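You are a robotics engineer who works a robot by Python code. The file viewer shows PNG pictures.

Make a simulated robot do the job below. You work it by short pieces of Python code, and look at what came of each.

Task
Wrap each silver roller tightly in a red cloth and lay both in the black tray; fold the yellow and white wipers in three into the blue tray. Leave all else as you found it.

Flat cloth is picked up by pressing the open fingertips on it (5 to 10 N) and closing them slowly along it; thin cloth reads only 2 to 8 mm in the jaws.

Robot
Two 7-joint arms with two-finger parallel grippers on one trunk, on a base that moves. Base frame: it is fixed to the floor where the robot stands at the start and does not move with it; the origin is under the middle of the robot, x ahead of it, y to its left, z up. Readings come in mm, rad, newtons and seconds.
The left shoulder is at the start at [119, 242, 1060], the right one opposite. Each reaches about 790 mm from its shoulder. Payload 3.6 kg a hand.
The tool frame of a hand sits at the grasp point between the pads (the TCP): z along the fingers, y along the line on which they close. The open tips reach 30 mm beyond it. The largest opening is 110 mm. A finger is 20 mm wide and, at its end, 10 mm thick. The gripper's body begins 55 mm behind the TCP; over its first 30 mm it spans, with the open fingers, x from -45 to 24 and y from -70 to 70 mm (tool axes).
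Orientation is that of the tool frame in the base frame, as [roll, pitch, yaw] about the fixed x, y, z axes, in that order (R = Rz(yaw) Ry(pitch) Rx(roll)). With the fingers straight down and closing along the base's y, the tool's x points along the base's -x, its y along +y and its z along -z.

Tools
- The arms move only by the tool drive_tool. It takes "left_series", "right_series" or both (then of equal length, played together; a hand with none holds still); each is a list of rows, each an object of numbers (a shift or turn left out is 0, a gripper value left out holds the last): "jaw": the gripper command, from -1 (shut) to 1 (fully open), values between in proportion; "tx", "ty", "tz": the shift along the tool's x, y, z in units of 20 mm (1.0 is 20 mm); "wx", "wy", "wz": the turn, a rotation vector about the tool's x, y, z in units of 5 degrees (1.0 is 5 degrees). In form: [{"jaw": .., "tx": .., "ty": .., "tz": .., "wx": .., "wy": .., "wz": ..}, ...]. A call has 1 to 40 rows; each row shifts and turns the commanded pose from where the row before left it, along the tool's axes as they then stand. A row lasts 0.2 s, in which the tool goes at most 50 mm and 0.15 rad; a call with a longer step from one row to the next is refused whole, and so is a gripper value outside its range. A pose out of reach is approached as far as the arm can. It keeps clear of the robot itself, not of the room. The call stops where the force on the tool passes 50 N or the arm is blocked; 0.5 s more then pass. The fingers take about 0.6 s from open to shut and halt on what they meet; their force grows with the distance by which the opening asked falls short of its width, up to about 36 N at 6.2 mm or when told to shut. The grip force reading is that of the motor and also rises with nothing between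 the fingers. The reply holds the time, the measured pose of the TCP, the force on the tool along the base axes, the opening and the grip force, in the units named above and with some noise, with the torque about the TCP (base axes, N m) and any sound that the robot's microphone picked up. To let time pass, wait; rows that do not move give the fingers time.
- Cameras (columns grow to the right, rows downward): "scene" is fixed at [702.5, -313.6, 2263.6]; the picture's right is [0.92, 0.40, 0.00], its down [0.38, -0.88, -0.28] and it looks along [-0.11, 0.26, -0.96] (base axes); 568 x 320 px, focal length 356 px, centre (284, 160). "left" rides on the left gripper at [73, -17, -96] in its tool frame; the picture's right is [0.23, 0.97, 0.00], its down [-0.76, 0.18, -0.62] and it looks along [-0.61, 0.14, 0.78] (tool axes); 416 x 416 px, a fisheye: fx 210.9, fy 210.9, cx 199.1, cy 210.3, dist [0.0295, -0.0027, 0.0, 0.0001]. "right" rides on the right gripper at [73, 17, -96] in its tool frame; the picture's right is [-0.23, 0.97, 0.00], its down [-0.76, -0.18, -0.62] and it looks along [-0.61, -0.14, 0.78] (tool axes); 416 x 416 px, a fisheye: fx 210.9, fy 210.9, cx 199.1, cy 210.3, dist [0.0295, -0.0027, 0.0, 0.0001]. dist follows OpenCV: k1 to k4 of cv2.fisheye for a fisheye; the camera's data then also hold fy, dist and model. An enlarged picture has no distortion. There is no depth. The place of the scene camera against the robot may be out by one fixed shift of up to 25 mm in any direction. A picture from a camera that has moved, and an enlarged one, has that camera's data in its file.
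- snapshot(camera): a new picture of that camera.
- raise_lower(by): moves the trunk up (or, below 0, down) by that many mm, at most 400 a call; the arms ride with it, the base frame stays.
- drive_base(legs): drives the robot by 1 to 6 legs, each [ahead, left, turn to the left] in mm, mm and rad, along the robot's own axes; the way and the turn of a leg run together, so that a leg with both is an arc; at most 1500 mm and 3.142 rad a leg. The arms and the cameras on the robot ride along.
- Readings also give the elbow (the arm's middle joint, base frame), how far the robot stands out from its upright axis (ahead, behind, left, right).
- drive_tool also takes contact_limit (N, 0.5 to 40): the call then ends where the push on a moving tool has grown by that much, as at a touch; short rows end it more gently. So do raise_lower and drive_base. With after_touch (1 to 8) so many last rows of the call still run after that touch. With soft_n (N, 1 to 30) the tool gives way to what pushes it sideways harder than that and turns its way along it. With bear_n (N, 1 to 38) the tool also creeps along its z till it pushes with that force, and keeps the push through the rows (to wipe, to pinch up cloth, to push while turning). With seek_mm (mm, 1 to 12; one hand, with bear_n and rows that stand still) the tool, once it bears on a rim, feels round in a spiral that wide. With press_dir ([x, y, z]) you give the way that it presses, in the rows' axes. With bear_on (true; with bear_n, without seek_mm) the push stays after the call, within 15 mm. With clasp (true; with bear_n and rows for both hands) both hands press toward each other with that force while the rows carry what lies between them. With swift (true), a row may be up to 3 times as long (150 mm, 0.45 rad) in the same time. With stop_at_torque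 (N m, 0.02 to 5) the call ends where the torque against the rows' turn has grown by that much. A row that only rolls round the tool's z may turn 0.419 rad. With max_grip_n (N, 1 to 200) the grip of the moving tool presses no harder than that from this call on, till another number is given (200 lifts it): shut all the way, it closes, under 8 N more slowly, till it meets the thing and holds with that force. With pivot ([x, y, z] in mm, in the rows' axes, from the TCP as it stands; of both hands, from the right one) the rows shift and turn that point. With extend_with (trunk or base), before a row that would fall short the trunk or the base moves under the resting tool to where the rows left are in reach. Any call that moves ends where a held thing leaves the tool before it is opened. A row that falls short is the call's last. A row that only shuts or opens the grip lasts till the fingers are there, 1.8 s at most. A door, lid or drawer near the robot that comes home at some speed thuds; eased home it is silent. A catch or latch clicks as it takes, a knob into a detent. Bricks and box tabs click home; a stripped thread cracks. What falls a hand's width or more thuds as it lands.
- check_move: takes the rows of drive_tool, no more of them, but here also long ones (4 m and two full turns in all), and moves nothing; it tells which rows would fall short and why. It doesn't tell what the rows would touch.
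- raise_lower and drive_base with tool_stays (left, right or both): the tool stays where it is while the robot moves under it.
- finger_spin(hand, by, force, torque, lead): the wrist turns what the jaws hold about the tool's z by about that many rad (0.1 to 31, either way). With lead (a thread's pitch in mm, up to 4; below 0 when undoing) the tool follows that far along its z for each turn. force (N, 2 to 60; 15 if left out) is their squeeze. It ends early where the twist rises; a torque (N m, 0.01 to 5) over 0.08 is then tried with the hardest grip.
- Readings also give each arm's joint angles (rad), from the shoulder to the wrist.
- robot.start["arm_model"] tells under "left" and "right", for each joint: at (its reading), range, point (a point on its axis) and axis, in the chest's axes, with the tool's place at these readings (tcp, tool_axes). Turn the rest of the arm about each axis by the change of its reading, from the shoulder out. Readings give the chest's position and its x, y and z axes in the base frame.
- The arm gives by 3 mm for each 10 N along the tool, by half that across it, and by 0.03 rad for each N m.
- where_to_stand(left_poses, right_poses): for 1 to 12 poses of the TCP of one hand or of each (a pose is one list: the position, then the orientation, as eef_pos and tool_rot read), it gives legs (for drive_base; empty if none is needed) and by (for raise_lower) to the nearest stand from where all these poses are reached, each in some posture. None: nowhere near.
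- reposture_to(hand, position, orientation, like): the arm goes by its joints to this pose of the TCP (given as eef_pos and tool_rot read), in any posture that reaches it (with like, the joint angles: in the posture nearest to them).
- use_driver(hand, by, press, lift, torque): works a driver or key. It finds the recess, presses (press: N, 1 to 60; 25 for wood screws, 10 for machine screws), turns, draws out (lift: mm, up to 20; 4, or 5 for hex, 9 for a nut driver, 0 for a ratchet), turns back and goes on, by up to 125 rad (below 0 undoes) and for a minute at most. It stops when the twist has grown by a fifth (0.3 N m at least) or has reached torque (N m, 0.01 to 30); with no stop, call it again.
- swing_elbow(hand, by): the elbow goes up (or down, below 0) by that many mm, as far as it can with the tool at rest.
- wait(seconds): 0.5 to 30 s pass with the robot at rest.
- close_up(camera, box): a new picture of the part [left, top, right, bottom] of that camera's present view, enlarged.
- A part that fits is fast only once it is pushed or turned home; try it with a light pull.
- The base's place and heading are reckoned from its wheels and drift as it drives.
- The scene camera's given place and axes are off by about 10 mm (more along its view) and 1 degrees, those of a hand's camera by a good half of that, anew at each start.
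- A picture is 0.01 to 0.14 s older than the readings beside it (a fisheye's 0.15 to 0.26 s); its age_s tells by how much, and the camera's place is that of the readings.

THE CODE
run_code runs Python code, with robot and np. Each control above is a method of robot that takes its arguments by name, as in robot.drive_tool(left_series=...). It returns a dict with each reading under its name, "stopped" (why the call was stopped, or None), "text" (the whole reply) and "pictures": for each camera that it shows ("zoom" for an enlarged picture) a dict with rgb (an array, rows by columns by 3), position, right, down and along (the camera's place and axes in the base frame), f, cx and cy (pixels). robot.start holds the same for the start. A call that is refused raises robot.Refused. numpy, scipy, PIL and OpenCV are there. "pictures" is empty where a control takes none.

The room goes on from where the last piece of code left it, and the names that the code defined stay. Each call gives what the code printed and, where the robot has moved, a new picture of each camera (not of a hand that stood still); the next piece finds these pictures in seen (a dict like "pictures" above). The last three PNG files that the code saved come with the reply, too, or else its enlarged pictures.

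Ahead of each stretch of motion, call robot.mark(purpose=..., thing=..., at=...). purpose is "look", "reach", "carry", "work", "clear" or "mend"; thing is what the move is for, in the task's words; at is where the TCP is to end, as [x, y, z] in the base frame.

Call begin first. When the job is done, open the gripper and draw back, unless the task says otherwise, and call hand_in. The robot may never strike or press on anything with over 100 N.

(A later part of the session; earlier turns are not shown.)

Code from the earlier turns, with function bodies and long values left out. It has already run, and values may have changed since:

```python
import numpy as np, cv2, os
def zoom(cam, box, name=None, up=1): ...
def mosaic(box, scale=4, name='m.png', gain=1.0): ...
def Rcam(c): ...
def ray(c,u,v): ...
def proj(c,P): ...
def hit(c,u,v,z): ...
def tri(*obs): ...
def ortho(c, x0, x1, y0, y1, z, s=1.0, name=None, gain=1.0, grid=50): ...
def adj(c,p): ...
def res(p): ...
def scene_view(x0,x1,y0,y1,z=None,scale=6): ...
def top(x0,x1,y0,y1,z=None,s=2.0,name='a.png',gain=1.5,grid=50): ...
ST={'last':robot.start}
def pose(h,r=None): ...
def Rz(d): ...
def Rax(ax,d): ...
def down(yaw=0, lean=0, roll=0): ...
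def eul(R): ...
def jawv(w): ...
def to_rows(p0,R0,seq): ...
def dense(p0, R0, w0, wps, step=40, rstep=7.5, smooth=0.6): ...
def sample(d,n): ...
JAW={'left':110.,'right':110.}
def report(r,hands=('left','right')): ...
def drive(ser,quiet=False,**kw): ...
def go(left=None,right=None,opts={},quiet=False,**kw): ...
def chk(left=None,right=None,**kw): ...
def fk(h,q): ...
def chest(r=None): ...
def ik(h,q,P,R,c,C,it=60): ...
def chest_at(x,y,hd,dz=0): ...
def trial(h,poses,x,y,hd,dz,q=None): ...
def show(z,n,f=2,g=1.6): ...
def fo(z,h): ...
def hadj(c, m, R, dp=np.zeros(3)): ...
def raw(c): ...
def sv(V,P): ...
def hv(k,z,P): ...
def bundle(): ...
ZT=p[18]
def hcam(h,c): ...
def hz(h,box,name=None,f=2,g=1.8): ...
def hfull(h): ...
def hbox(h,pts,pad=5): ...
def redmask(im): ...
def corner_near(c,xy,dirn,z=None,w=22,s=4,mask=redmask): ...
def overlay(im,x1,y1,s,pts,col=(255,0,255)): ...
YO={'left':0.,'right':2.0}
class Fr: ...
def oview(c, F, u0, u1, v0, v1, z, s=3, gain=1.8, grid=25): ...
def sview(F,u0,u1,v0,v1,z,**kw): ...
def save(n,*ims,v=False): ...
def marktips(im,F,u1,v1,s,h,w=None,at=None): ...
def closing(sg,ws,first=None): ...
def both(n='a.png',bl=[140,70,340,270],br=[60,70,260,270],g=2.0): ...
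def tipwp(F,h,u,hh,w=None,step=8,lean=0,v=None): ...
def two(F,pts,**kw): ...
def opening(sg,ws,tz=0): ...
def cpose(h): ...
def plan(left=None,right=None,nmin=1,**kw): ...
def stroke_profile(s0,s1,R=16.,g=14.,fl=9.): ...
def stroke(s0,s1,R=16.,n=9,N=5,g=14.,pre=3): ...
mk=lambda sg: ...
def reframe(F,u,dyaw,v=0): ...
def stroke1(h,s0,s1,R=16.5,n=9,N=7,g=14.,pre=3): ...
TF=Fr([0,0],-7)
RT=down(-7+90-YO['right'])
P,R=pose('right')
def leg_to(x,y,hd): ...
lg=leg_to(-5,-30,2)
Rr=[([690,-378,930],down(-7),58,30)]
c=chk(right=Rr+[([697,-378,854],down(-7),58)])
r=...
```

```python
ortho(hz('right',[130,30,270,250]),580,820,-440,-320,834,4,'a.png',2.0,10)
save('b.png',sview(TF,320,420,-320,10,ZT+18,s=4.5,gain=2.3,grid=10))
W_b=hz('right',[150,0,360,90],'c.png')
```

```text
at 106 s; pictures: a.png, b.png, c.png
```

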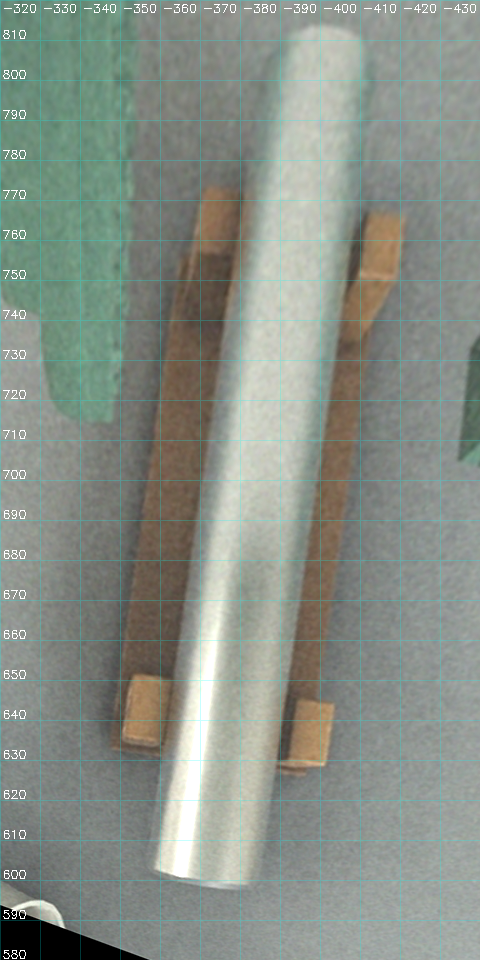

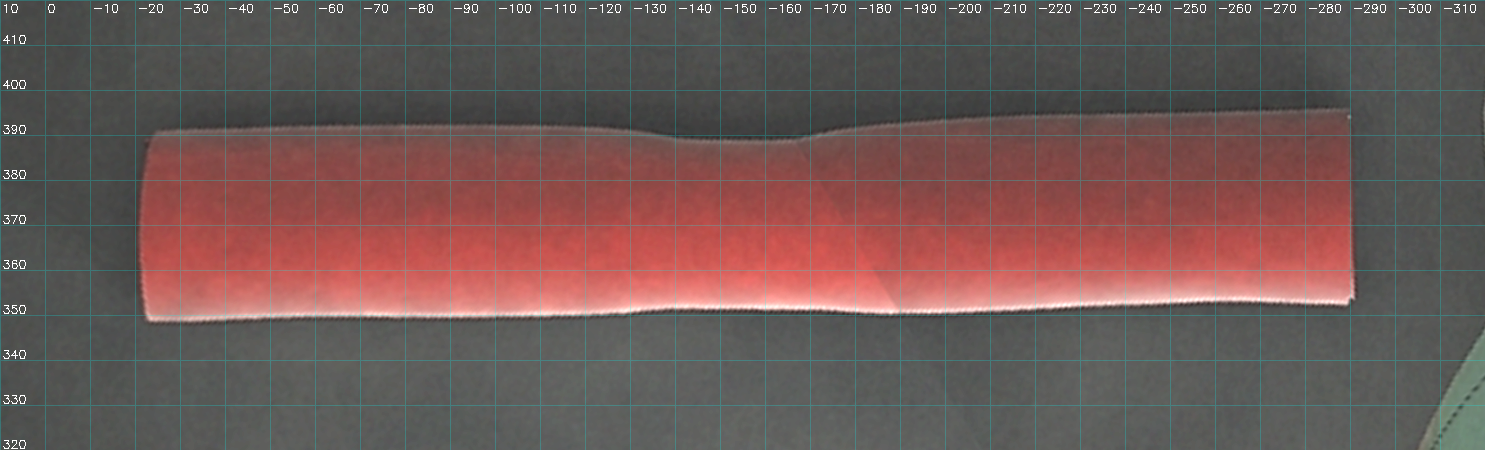

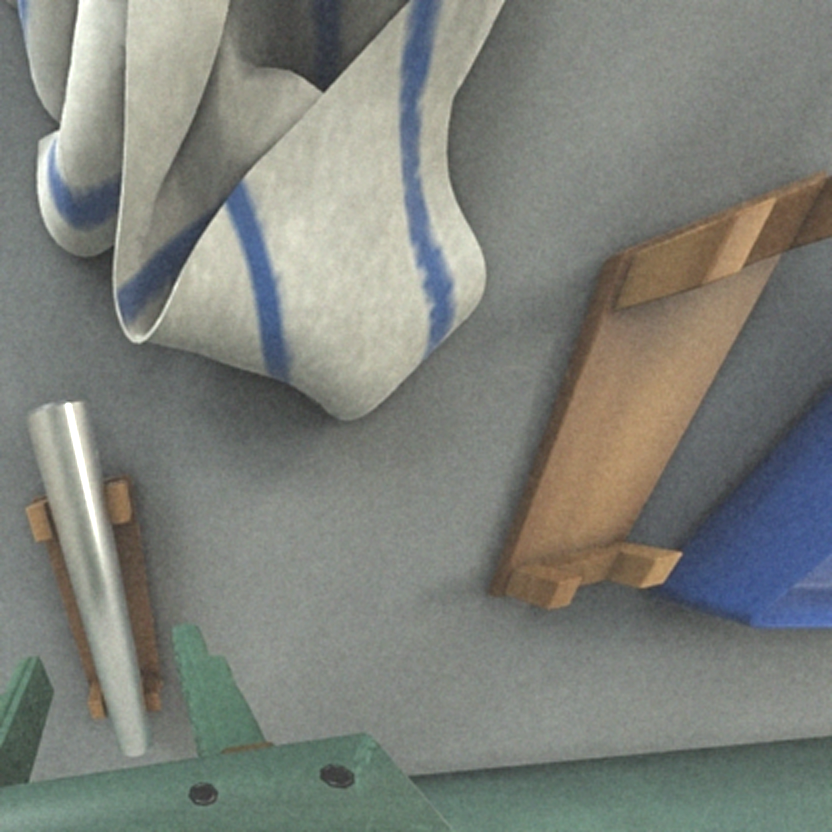

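```python
r=go(right=[([700,-387,890],down(-8.3),56,22),([700,-387,854],down(-8.3),50,15)],quiet=True)
a=ortho(hz('right',[100,10,240,250]),580,760,-440,-330,834,4,None,2.0,10); marktips(a,Fr([0,0],0),760,-330,4,'right'); save('a.png',a)
r=drive({'right_series':[dict(jaw=jawv(38)),dict(jaw=-1)]})
if 22<r['right_gripper_width']<32:
    robot.mark(purpose='carry',thing='silver roller',at=[395,458,836])
    r=go(right=[([700,-387,885],None,None,12),([690,-380,945],None,None,30),([600,-250,960],down(20),None,40)])
    print(r['right_ft_torque'])
```

```text
t 108.3 stopped: None
  right [ 700.2 -387.7  854. ] rot [179.8   0.1 171.4] F [-1.0, -0.2, -0.2] w 27.3 g 35.5
   left_mean force [0.11, -0.02, -0.17]
   right_mean force [-0.36, -0.08, -0.18]
   right joints allow a turn about the tool's z of [2.269, -3.84]
t 111.2 stopped: None
  right [ 600.3 -248.8  959.1] rot [-179.9    0.1 -160. ] F [-0.1, -0.1, -3.4] w 27.3 g 36.2
   right joints allow a turn about the tool's z of [2.269, -4.712]
[0.01, -0.01, -0.01]
at 111 s; pictures: scene, right, a.png
```

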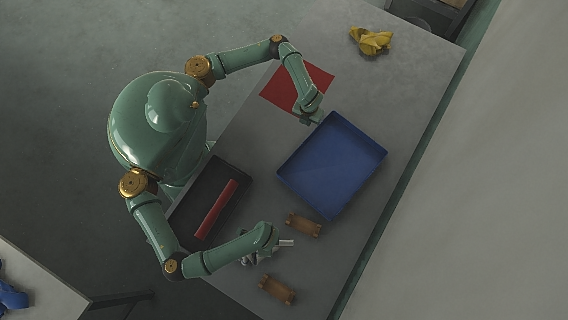

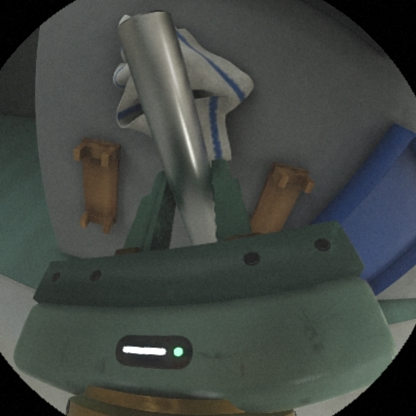

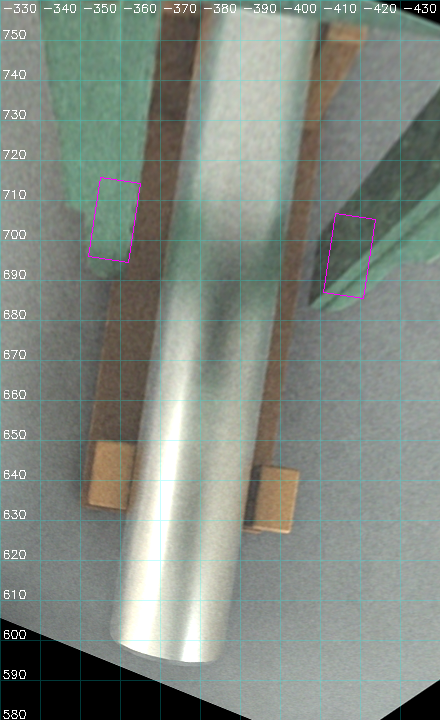

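```python
C2=Fr([294,472],-7.4)
b=C2(-370,0,0); lg=leg_to(b[0],b[1],-7); print(lg)
r=report(robot.drive_base(legs=[lg])); print(r['robot x, y, heading'])
RL=down(C2.yaw-90-YO['left']); RR=down(C2.yaw+90-YO['right'])
RH={'left':Rax(np.r_[C2.l,0],0.8)@RL,'right':RR}
L=[(C2(90,215,945),RH['left'],26),(C2(22,175,900),RH['left'],26)]
Rr=[(C2(150,-60,945),down(55),None),(C2(92,-3,875),RR,None)]
c=chk(left=L,right=Rr)
if 'every row' in c['text']:
    r=go(left=L,right=Rr)
    a=oview(hz('right',[0,0,416,300]),C2,-30,280,-170,170,ZT,2.5)
    b=oview(hfull('left'),C2,-30,280,-170,170,ZT,2.5)
    save('a.png',a,b)
    save('b.png',sview(C2,-30,280,-170,170,854,s=3))
```

```text
[-90.25777414318972, 542.2792579599246, -0.15917304763960308]
t 114.7 stopped: None
  left [510.9 689.8 959. ] rot [-179.2   -0.3   80.2] F [0.3, -0.2, 0.0] w 13.7 g 0.0
  right [490.8 194.  958.9] rot [ 180.     0.1 -168.8] F [-0.1, -0.1, -3.5] w 27.3 g 36.1
[-76.8, 506.1, -0.121]
10 rows: every row is in reach
t 117.8 stopped: None
  left [338.1 643.1 899.8] rot [-179.3   -0.2   82.7] F [0.4, 0.0, -0.1] w 26.7 g 0.1
  right [385.  456.4 873.8] rot [-179.9   -0.3  -99.4] F [0.0, 0.1, -3.5] w 27.3 g 36.2
   left joints allow a turn about the tool's z of [4.189, -2.967]
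   right joints allow a turn about the tool's z of [3.316, -4.189]
at 118 s; pictures: scene, right, left, a.png, b.png
```

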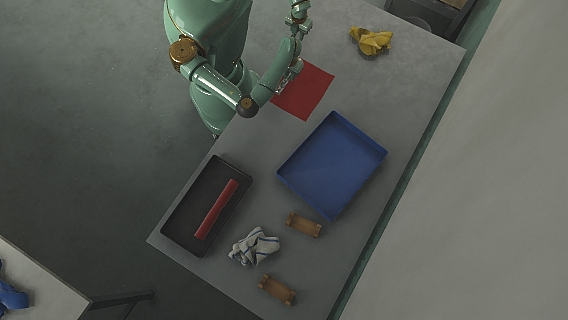

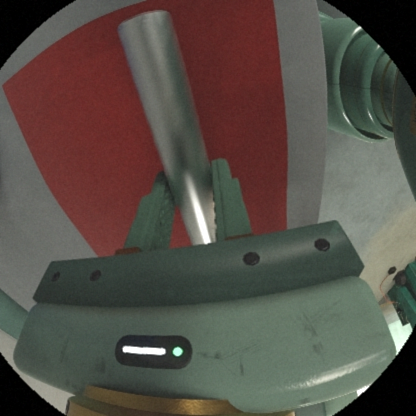

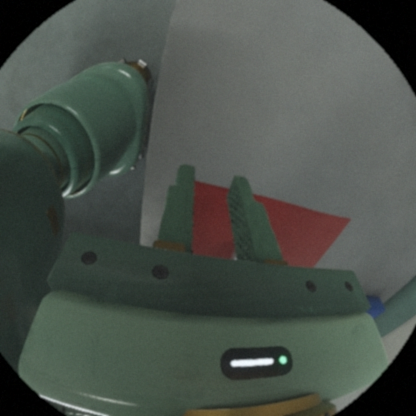

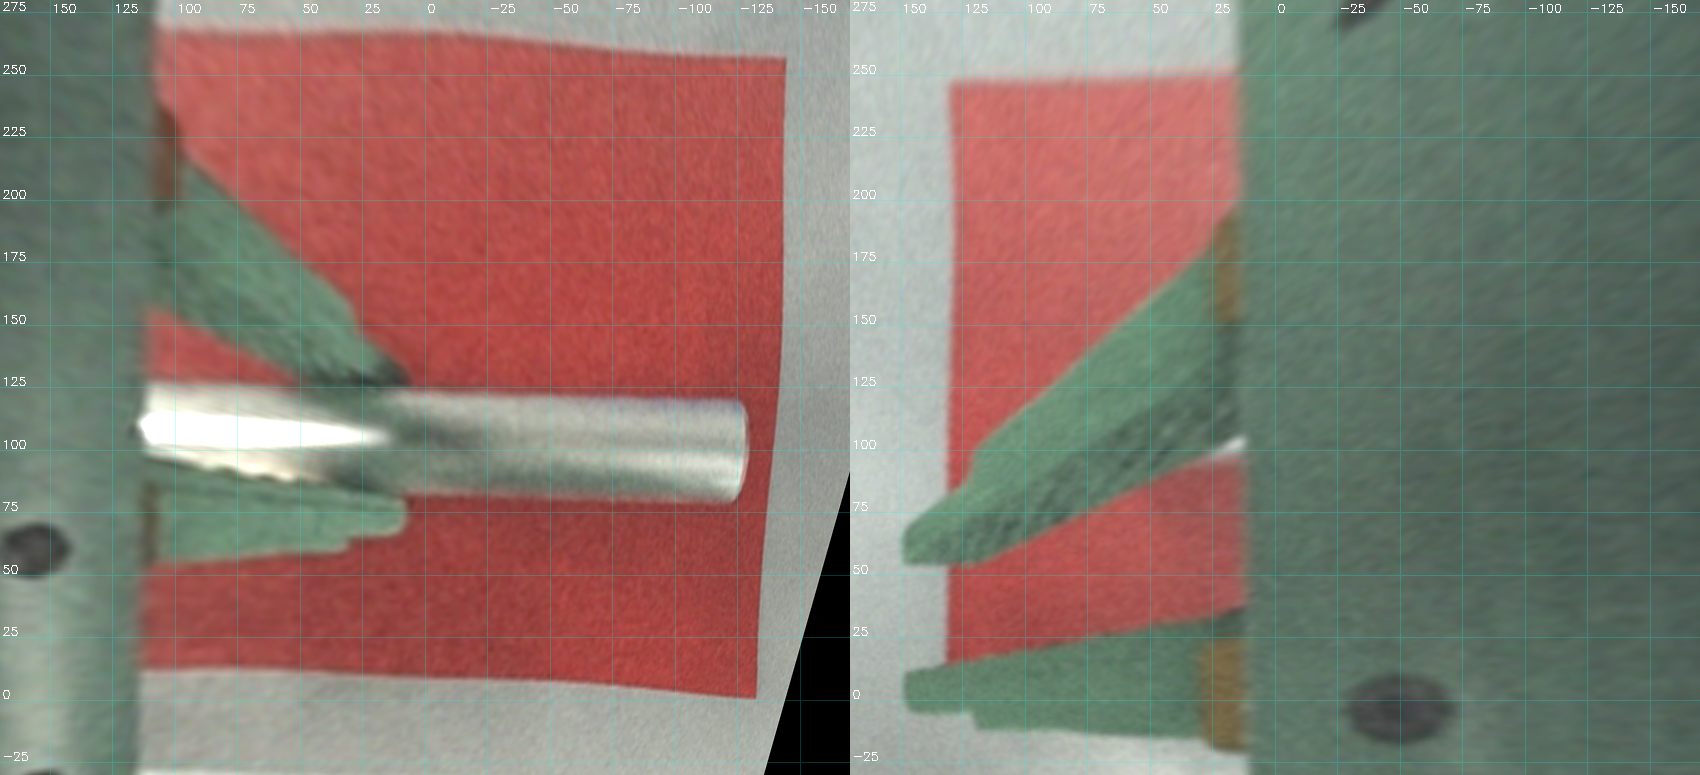

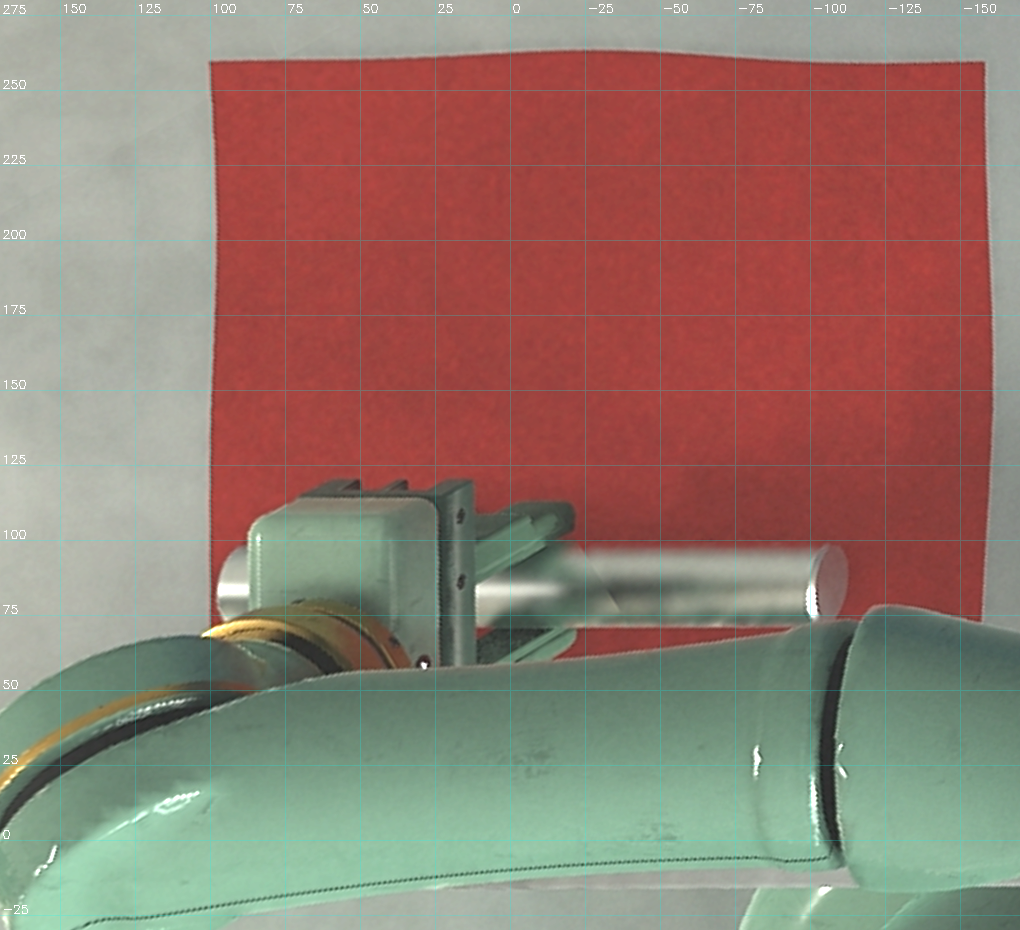

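```python
r=go(right=[(C2(98,3,858),RR,None,12),(C2(98,3,843),RR,None,12)],quiet=True)
r=go(right=[(C2(98,3,828),RR,None,2.5)],opts=dict(contact_limit=3.0))
if r['stopped'] and r['right_eef_pos'][2]<840:
    r=drive({'right_series':[dict(tz=.045),dict(tz=.035),dict()]})
    robot.mark(purpose='clear',thing='silver roller',at=list(C2(98,3,872)))
    JAW['right']=28.
    r=drive({'right_series':[dict(jaw=jawv(31)),dict(jaw=jawv(36)),dict(jaw=jawv(42)),dict()]},quiet=True)
    robot.mark(purpose='reach',thing='red cloth',at=list(C2(27,-72,833)))
    Rr=[(C2(98,3,872),RR,None,20),(C2(55,-55,875),RR,34,30),(C2(27,-72,848),RR,26,20)]
    L=[(C2(22,160,895),None,None,8),(C2(22,90,870),None,None,30),(C2(22,73,845),None,None,20)]
    r=go(left=L,right=Rr)
    a=oview(hz('left',[140,60,340,270]),C2,-30,140,0,150,ZT,4,2.0,10); marktips(a,C2,140,150,4,'left')
    b=oview(hz('right',[60,60,260,270]),C2,-30,140,-150,0,ZT,4,2.0,10); marktips(b,C2,140,0,4,'right')
    save('a.png',a,b); save('b.png',sview(C2,-30,280,-170,170,ZT+15,s=3))
```

```text
t 120.6 stopped: stopped in row 6 (right hand): the force on the tool changed by as much as was asked; the commanded pose now lies on the row's line, as far along as the tool got
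  right [391.3 462.  835.2] rot [-179.8    0.2  -99.4] F [0.0, -0.1, -3.4] w 27.3 g 35.2
   right joints allow a turn about the tool's z of [3.316, -4.014]
   stopped in row 6 (right hand) the force on the tool changed by as much as was asked; the commanded pose now lies on the row's line, as far along as the tool got
t 121.5 stopped: None
  right [391.8 462.4 834.8] rot [-179.8    0.3  -99.4] F [0.9, 0.5, 1.5] w 27.3 g 35.5
   right joints allow a turn about the tool's z of [3.316, -4.014]
t 125.3 stopped: None
  left [325.  541.5 844.5] rot [-179.2   -0.2   82.7] F [0.3, 0.2, -0.1] w 26.7 g 0.1
  right [310.8 397.5 846.7] rot [-179.6    0.   -99.5] F [0.1, 0.1, -0.1] w 26.2 g 0.1
   left joints allow a turn about the tool's z of [4.189, -3.142]
   right joints allow a turn about the tool's z of [3.142, -4.363]
at 125 s; pictures: scene, right, left, a.png, b.png
```

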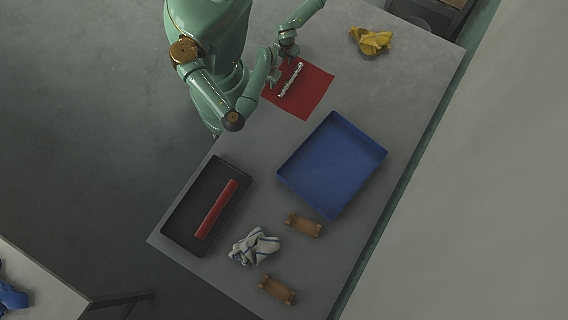

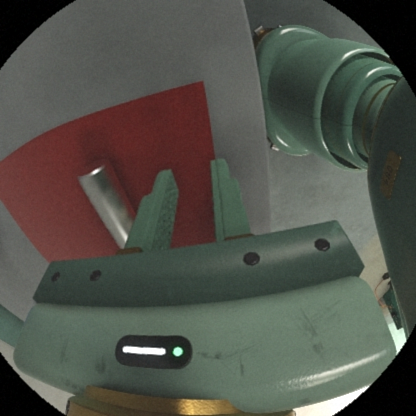

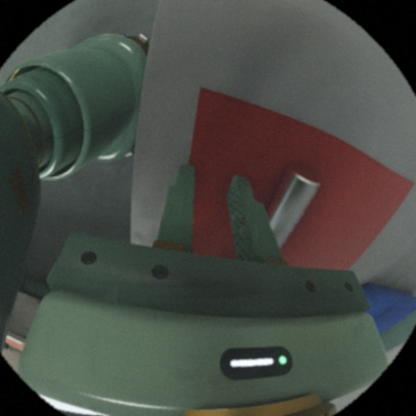

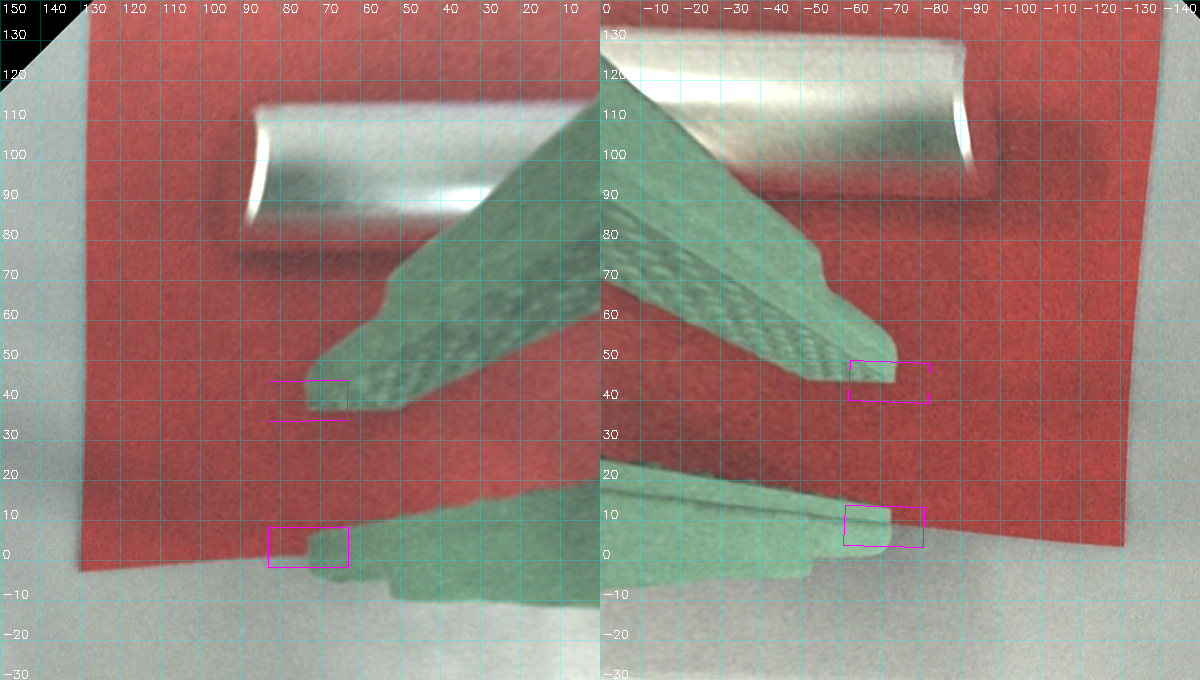

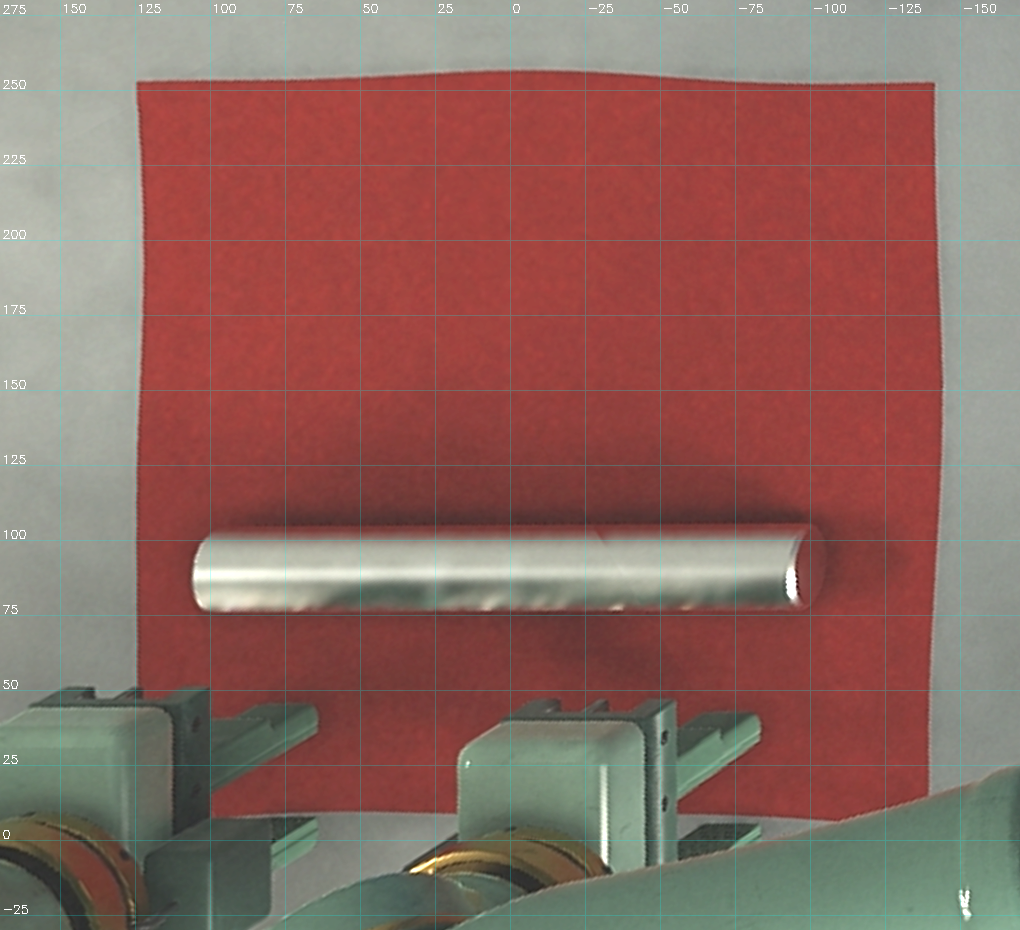

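```python
OFF={'left':np.array([-1.,0.]),'right':np.array([7.,1.])}; VV={'left':73.,'right':-73.}
r=go(left=[tipwp(C2,'left',23,2,None,7)],right=[tipwp(C2,'right',22,1.5,None,7)],quiet=True)
robot.mark(purpose='work',thing='red cloth',at=list(C2(115,-72,862)))
ws=[26,21,16,12]
r=drive({'left_series':[dict()]*3+closing(1,ws),'right_series':[dict()]*3+closing(-1,ws)},bear_n=7)
print(C2.inv(pose('left')[0]),C2.inv(pose('right')[0]))
both(); save('b.png',sview(C2,-30,280,-170,170,ZT+15,s=3))
```

```text
t 128.2 stopped: None
  left [335.8 539.9 830. ] rot [-179.4    0.1   82.7] F [-0.2, -1.1, 6.2] w 1.7 g 36.7
  right [324.1 395.4 834.6] rot [179.5   0.3 -99.3] F [-1.4, 1.2, 6.6] w 1.7 g 36.2
   left_mean force [-0.75, -0.56, 6.66]
   right_mean force [-1.23, 1.18, 6.1]
   left joints allow a turn about the tool's z of [4.189, -2.443]
   right joints allow a turn about the tool's z of [3.142, -4.189]
[ 32.71  72.72 830.  ] [ 39.72 -72.09 834.6 ]
at 128 s; pictures: scene, right, left, a.png, b.png
```

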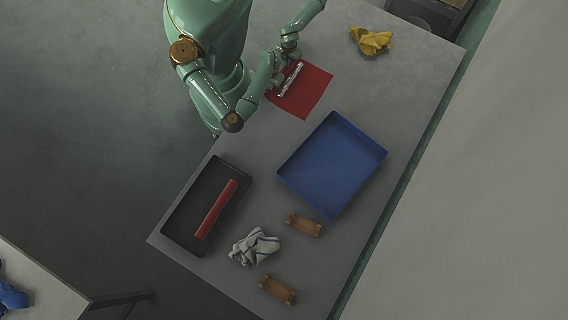

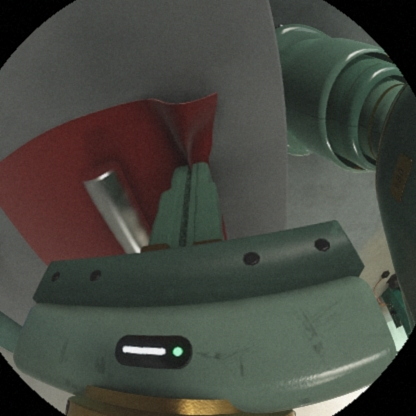

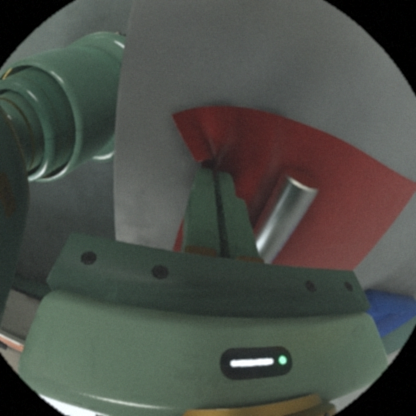

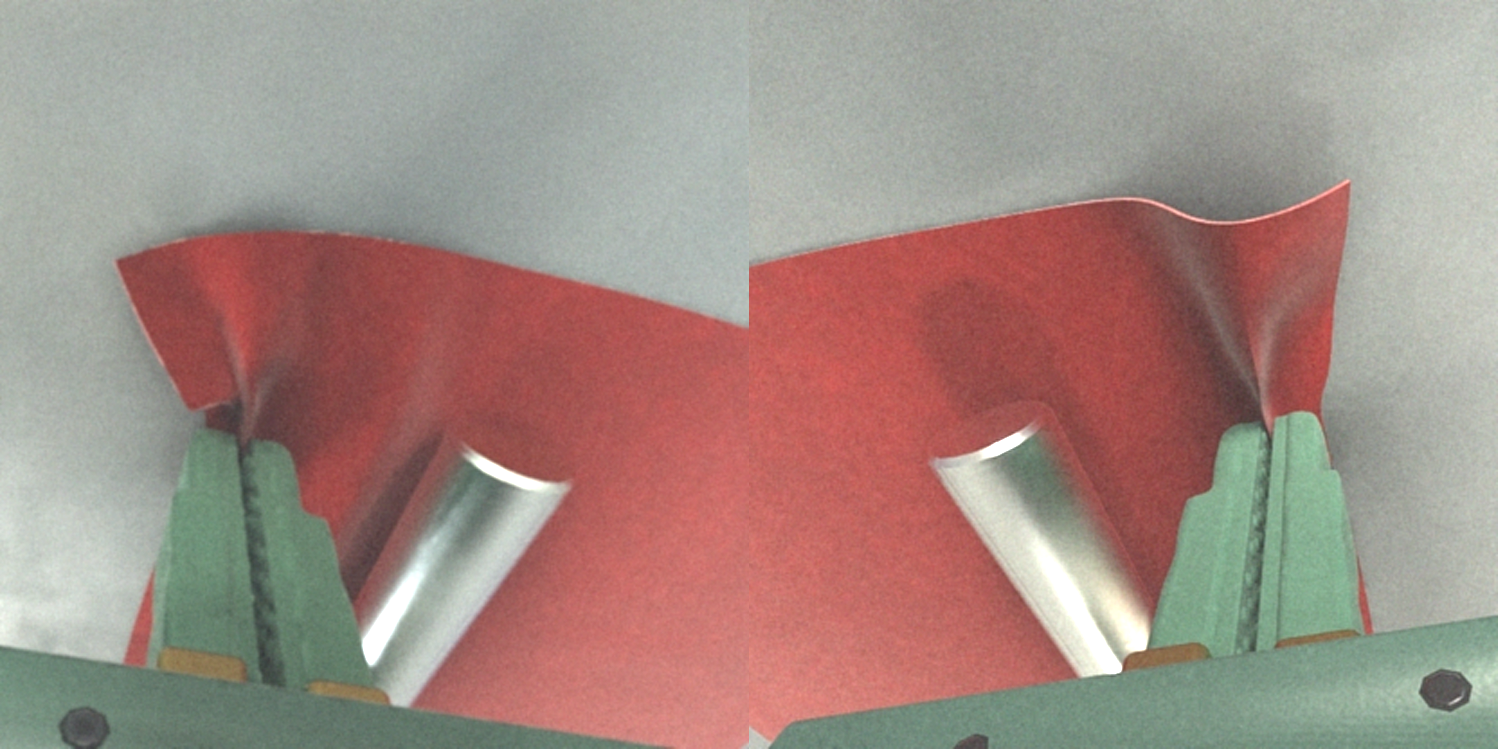

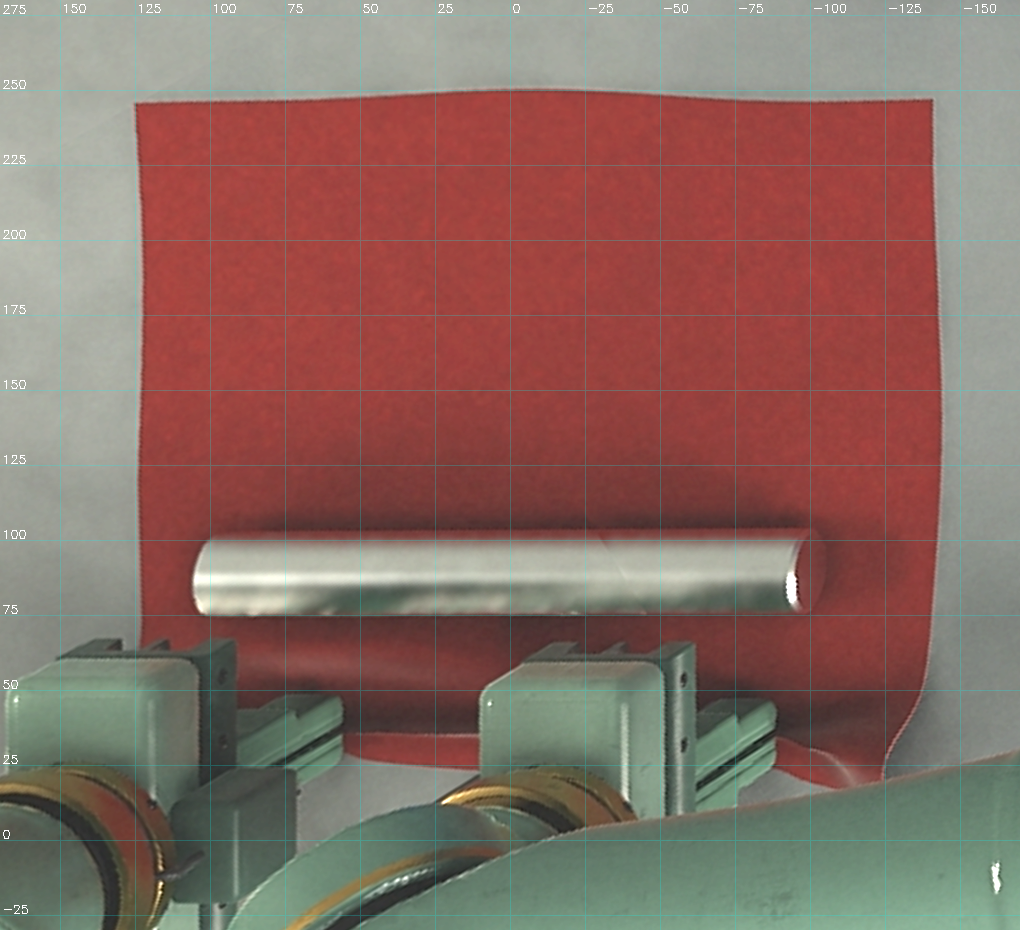

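```python
r=two(C2,[(35,12),(41,26),(52,37),(66,43),(82,43),(96,38),(110,33.5,None,6)],smooth=.4)
both(); save('b.png',sview(C2,40,260,-170,170,ZT+15,s=4))
```

```text
t 131.9 stopped: None
  left [412.9 530.2 862.7] rot [-179.2    0.    82.2] F [0.1, 0.0, 0.0] w 1.7 g 36.0
  right [401.8 385.5 866. ] rot [-179.9   -0.1  -99.3] F [-0.1, 0.2, -0.1] w 1.7 g 36.3
   left joints allow a turn about the tool's z of [4.014, -3.316]
   right joints allow a turn about the tool's z of [3.316, -4.014]
at 132 s; pictures: scene, right, left, a.png, b.png
```

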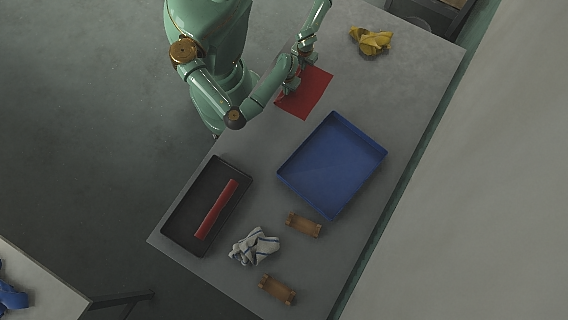

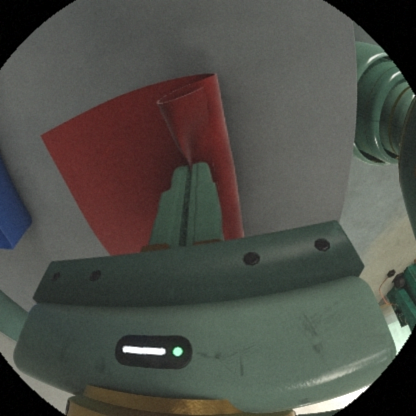

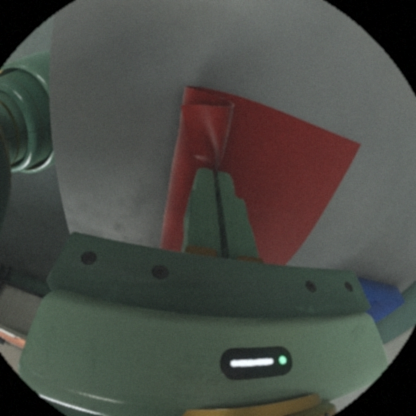

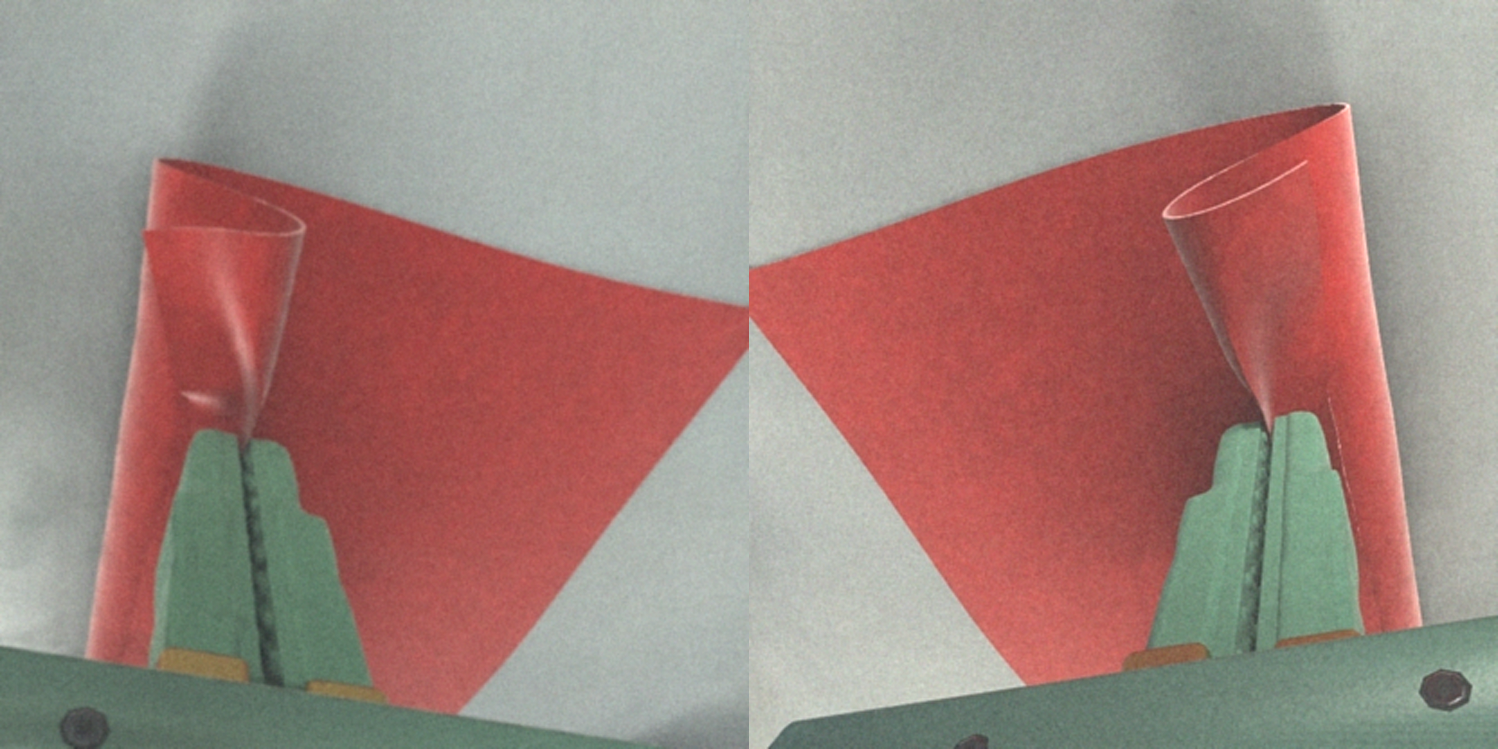

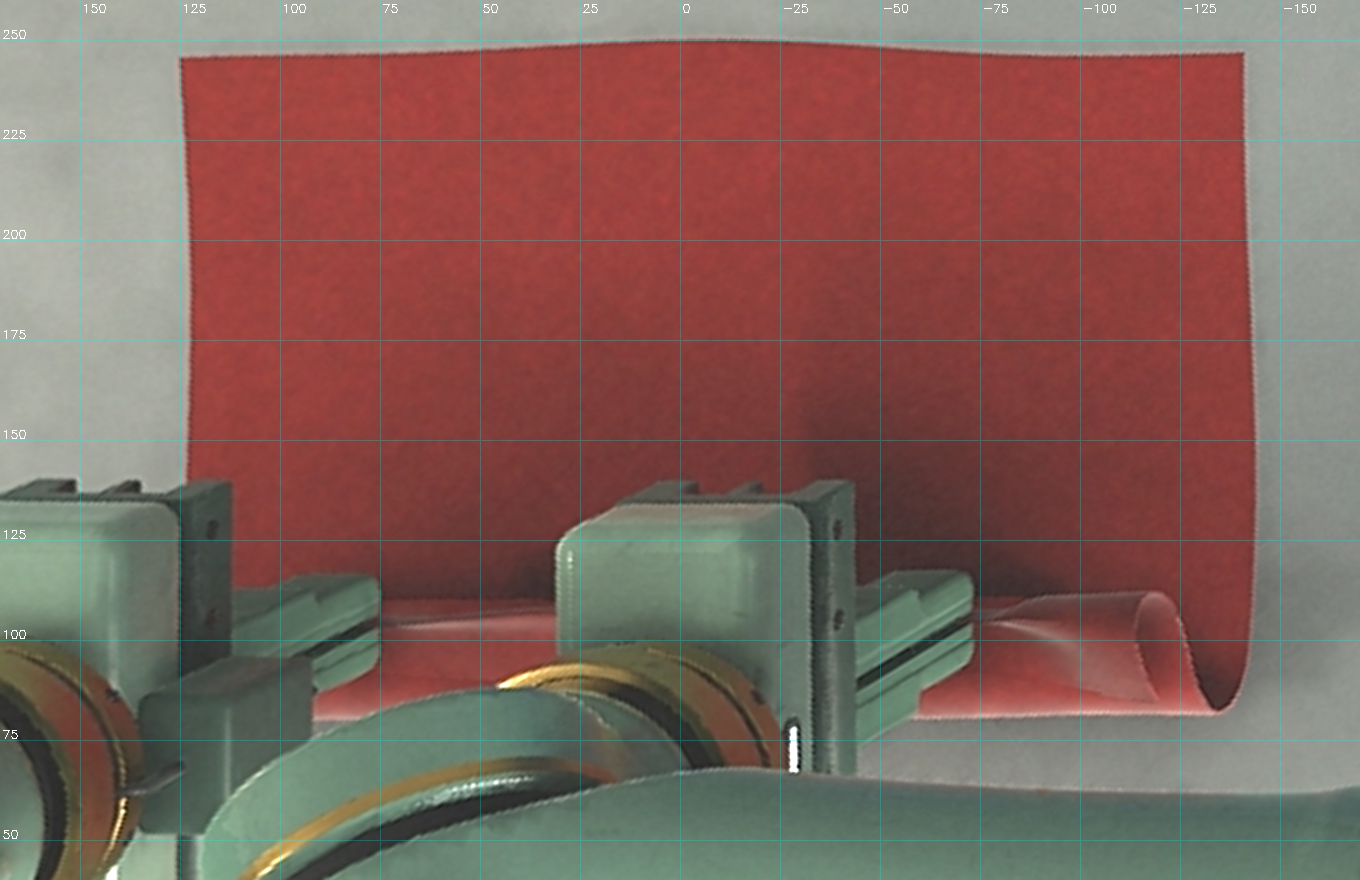

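```python
r=two(C2,[(118,31.5,None,5,12),(123,28,None,5,25)],smooth=.3,quiet=True)
a=sview(C2,60,200,-170,170,ZT+15,s=4)
ws=[2,13,24,34]
r=drive({'left_series':opening(1,ws),'right_series':opening(-1,ws)})
both(); save('b.png',a,sview(C2,60,200,-170,170,ZT+15,s=4),v=True)
```

```text
t 134.7 stopped: None
  left [451.4 525.3 847.6] rot [-154.     0.    82.7] F [0.4, 0.2, 0.0] w 33.6 g 0.1
  right [439.7 380.2 851.7] rot [155.   -0.9 -99.4] F [-0.1, -0.1, -0.3] w 34.0 g 0.1
   left joints allow a turn about the tool's z of [3.665, -3.142]
   right joints allow a turn about the tool's z of [2.967, -3.84]
at 135 s; pictures: scene, right, left, a.png, b.png
```

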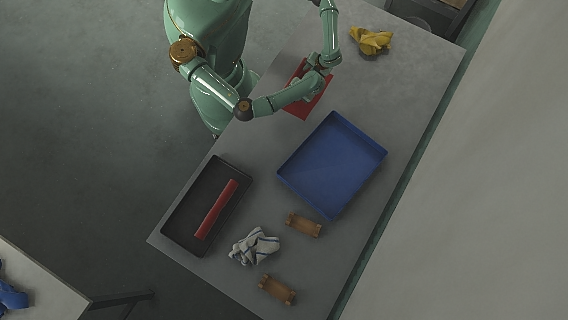

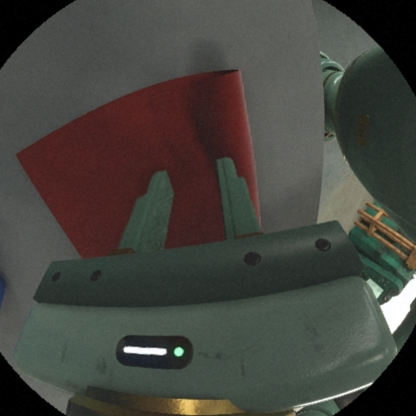

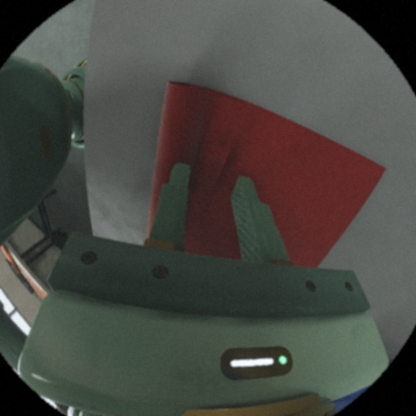

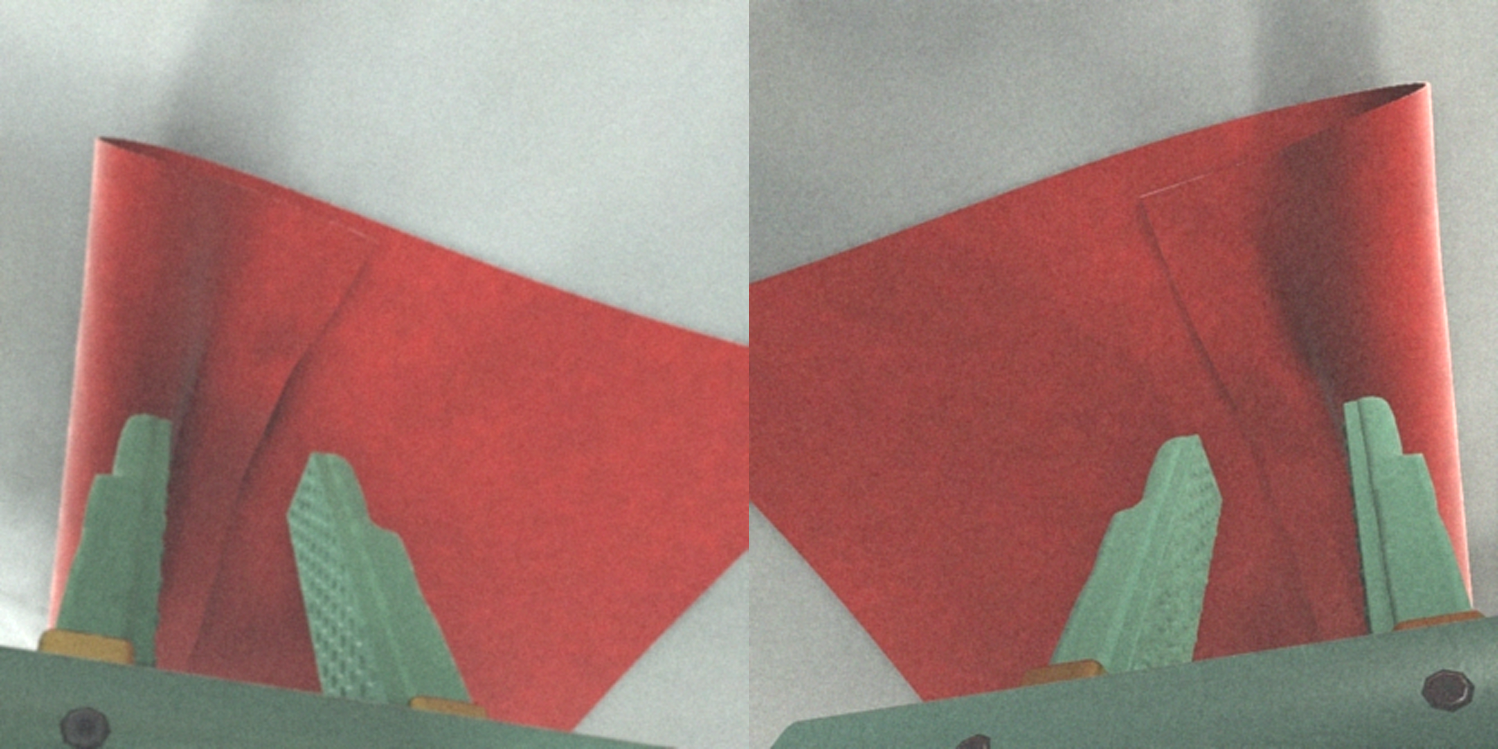

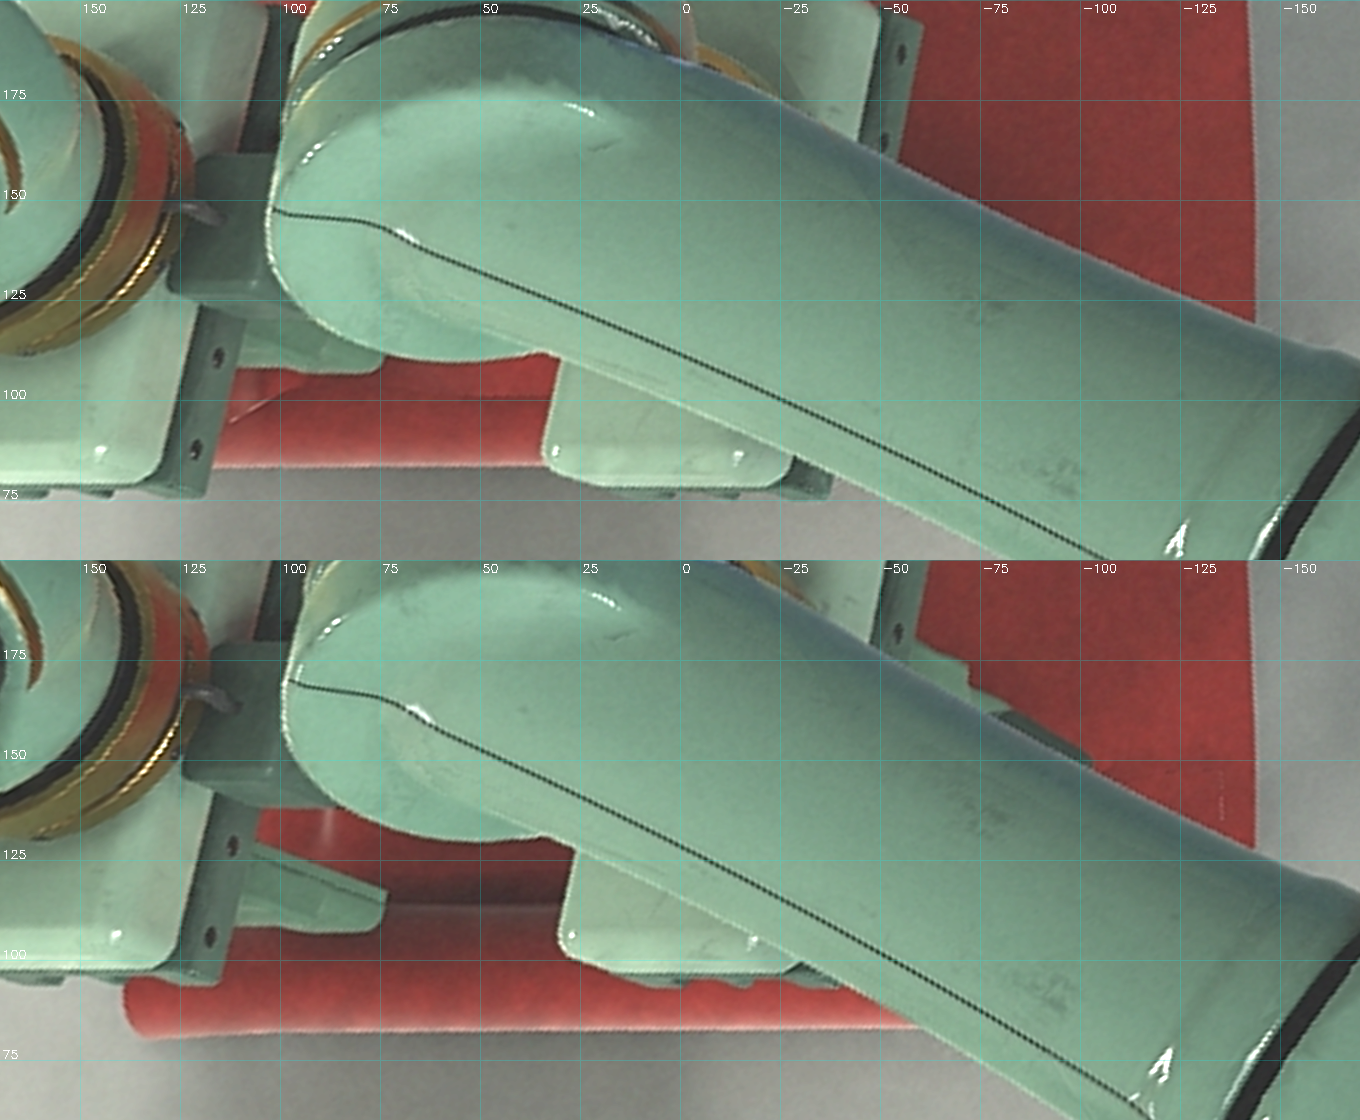

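```python
uc=98.5
robot.mark(purpose='work',thing='silver roller',at=list(C2(260,-72,864)))
r=two(C2,[(137,36,34,9,20),(120,41,24,14,10),(uc-17,39,14,14,0),(uc-17,33,14,5,0)],smooth=.3)
both(); save('b.png',sview(C2,60,260,-170,170,ZT+15,s=4))
```

```text
t 136.7 stopped: None
  left [383.7 534.1 862.7] rot [-179.3   -0.2   82.9] F [0.4, 0.1, 0.0] w 13.4 g 0.0
  right [372.3 388.7 866.8] rot [180.    0.  -99.6] F [0.0, 0.1, 0.0] w 13.2 g 0.1
   left joints allow a turn about the tool's z of [4.014, -3.316]
   right joints allow a turn about the tool's z of [3.316, -4.189]
at 137 s; pictures: scene, right, left, a.png, b.png
```

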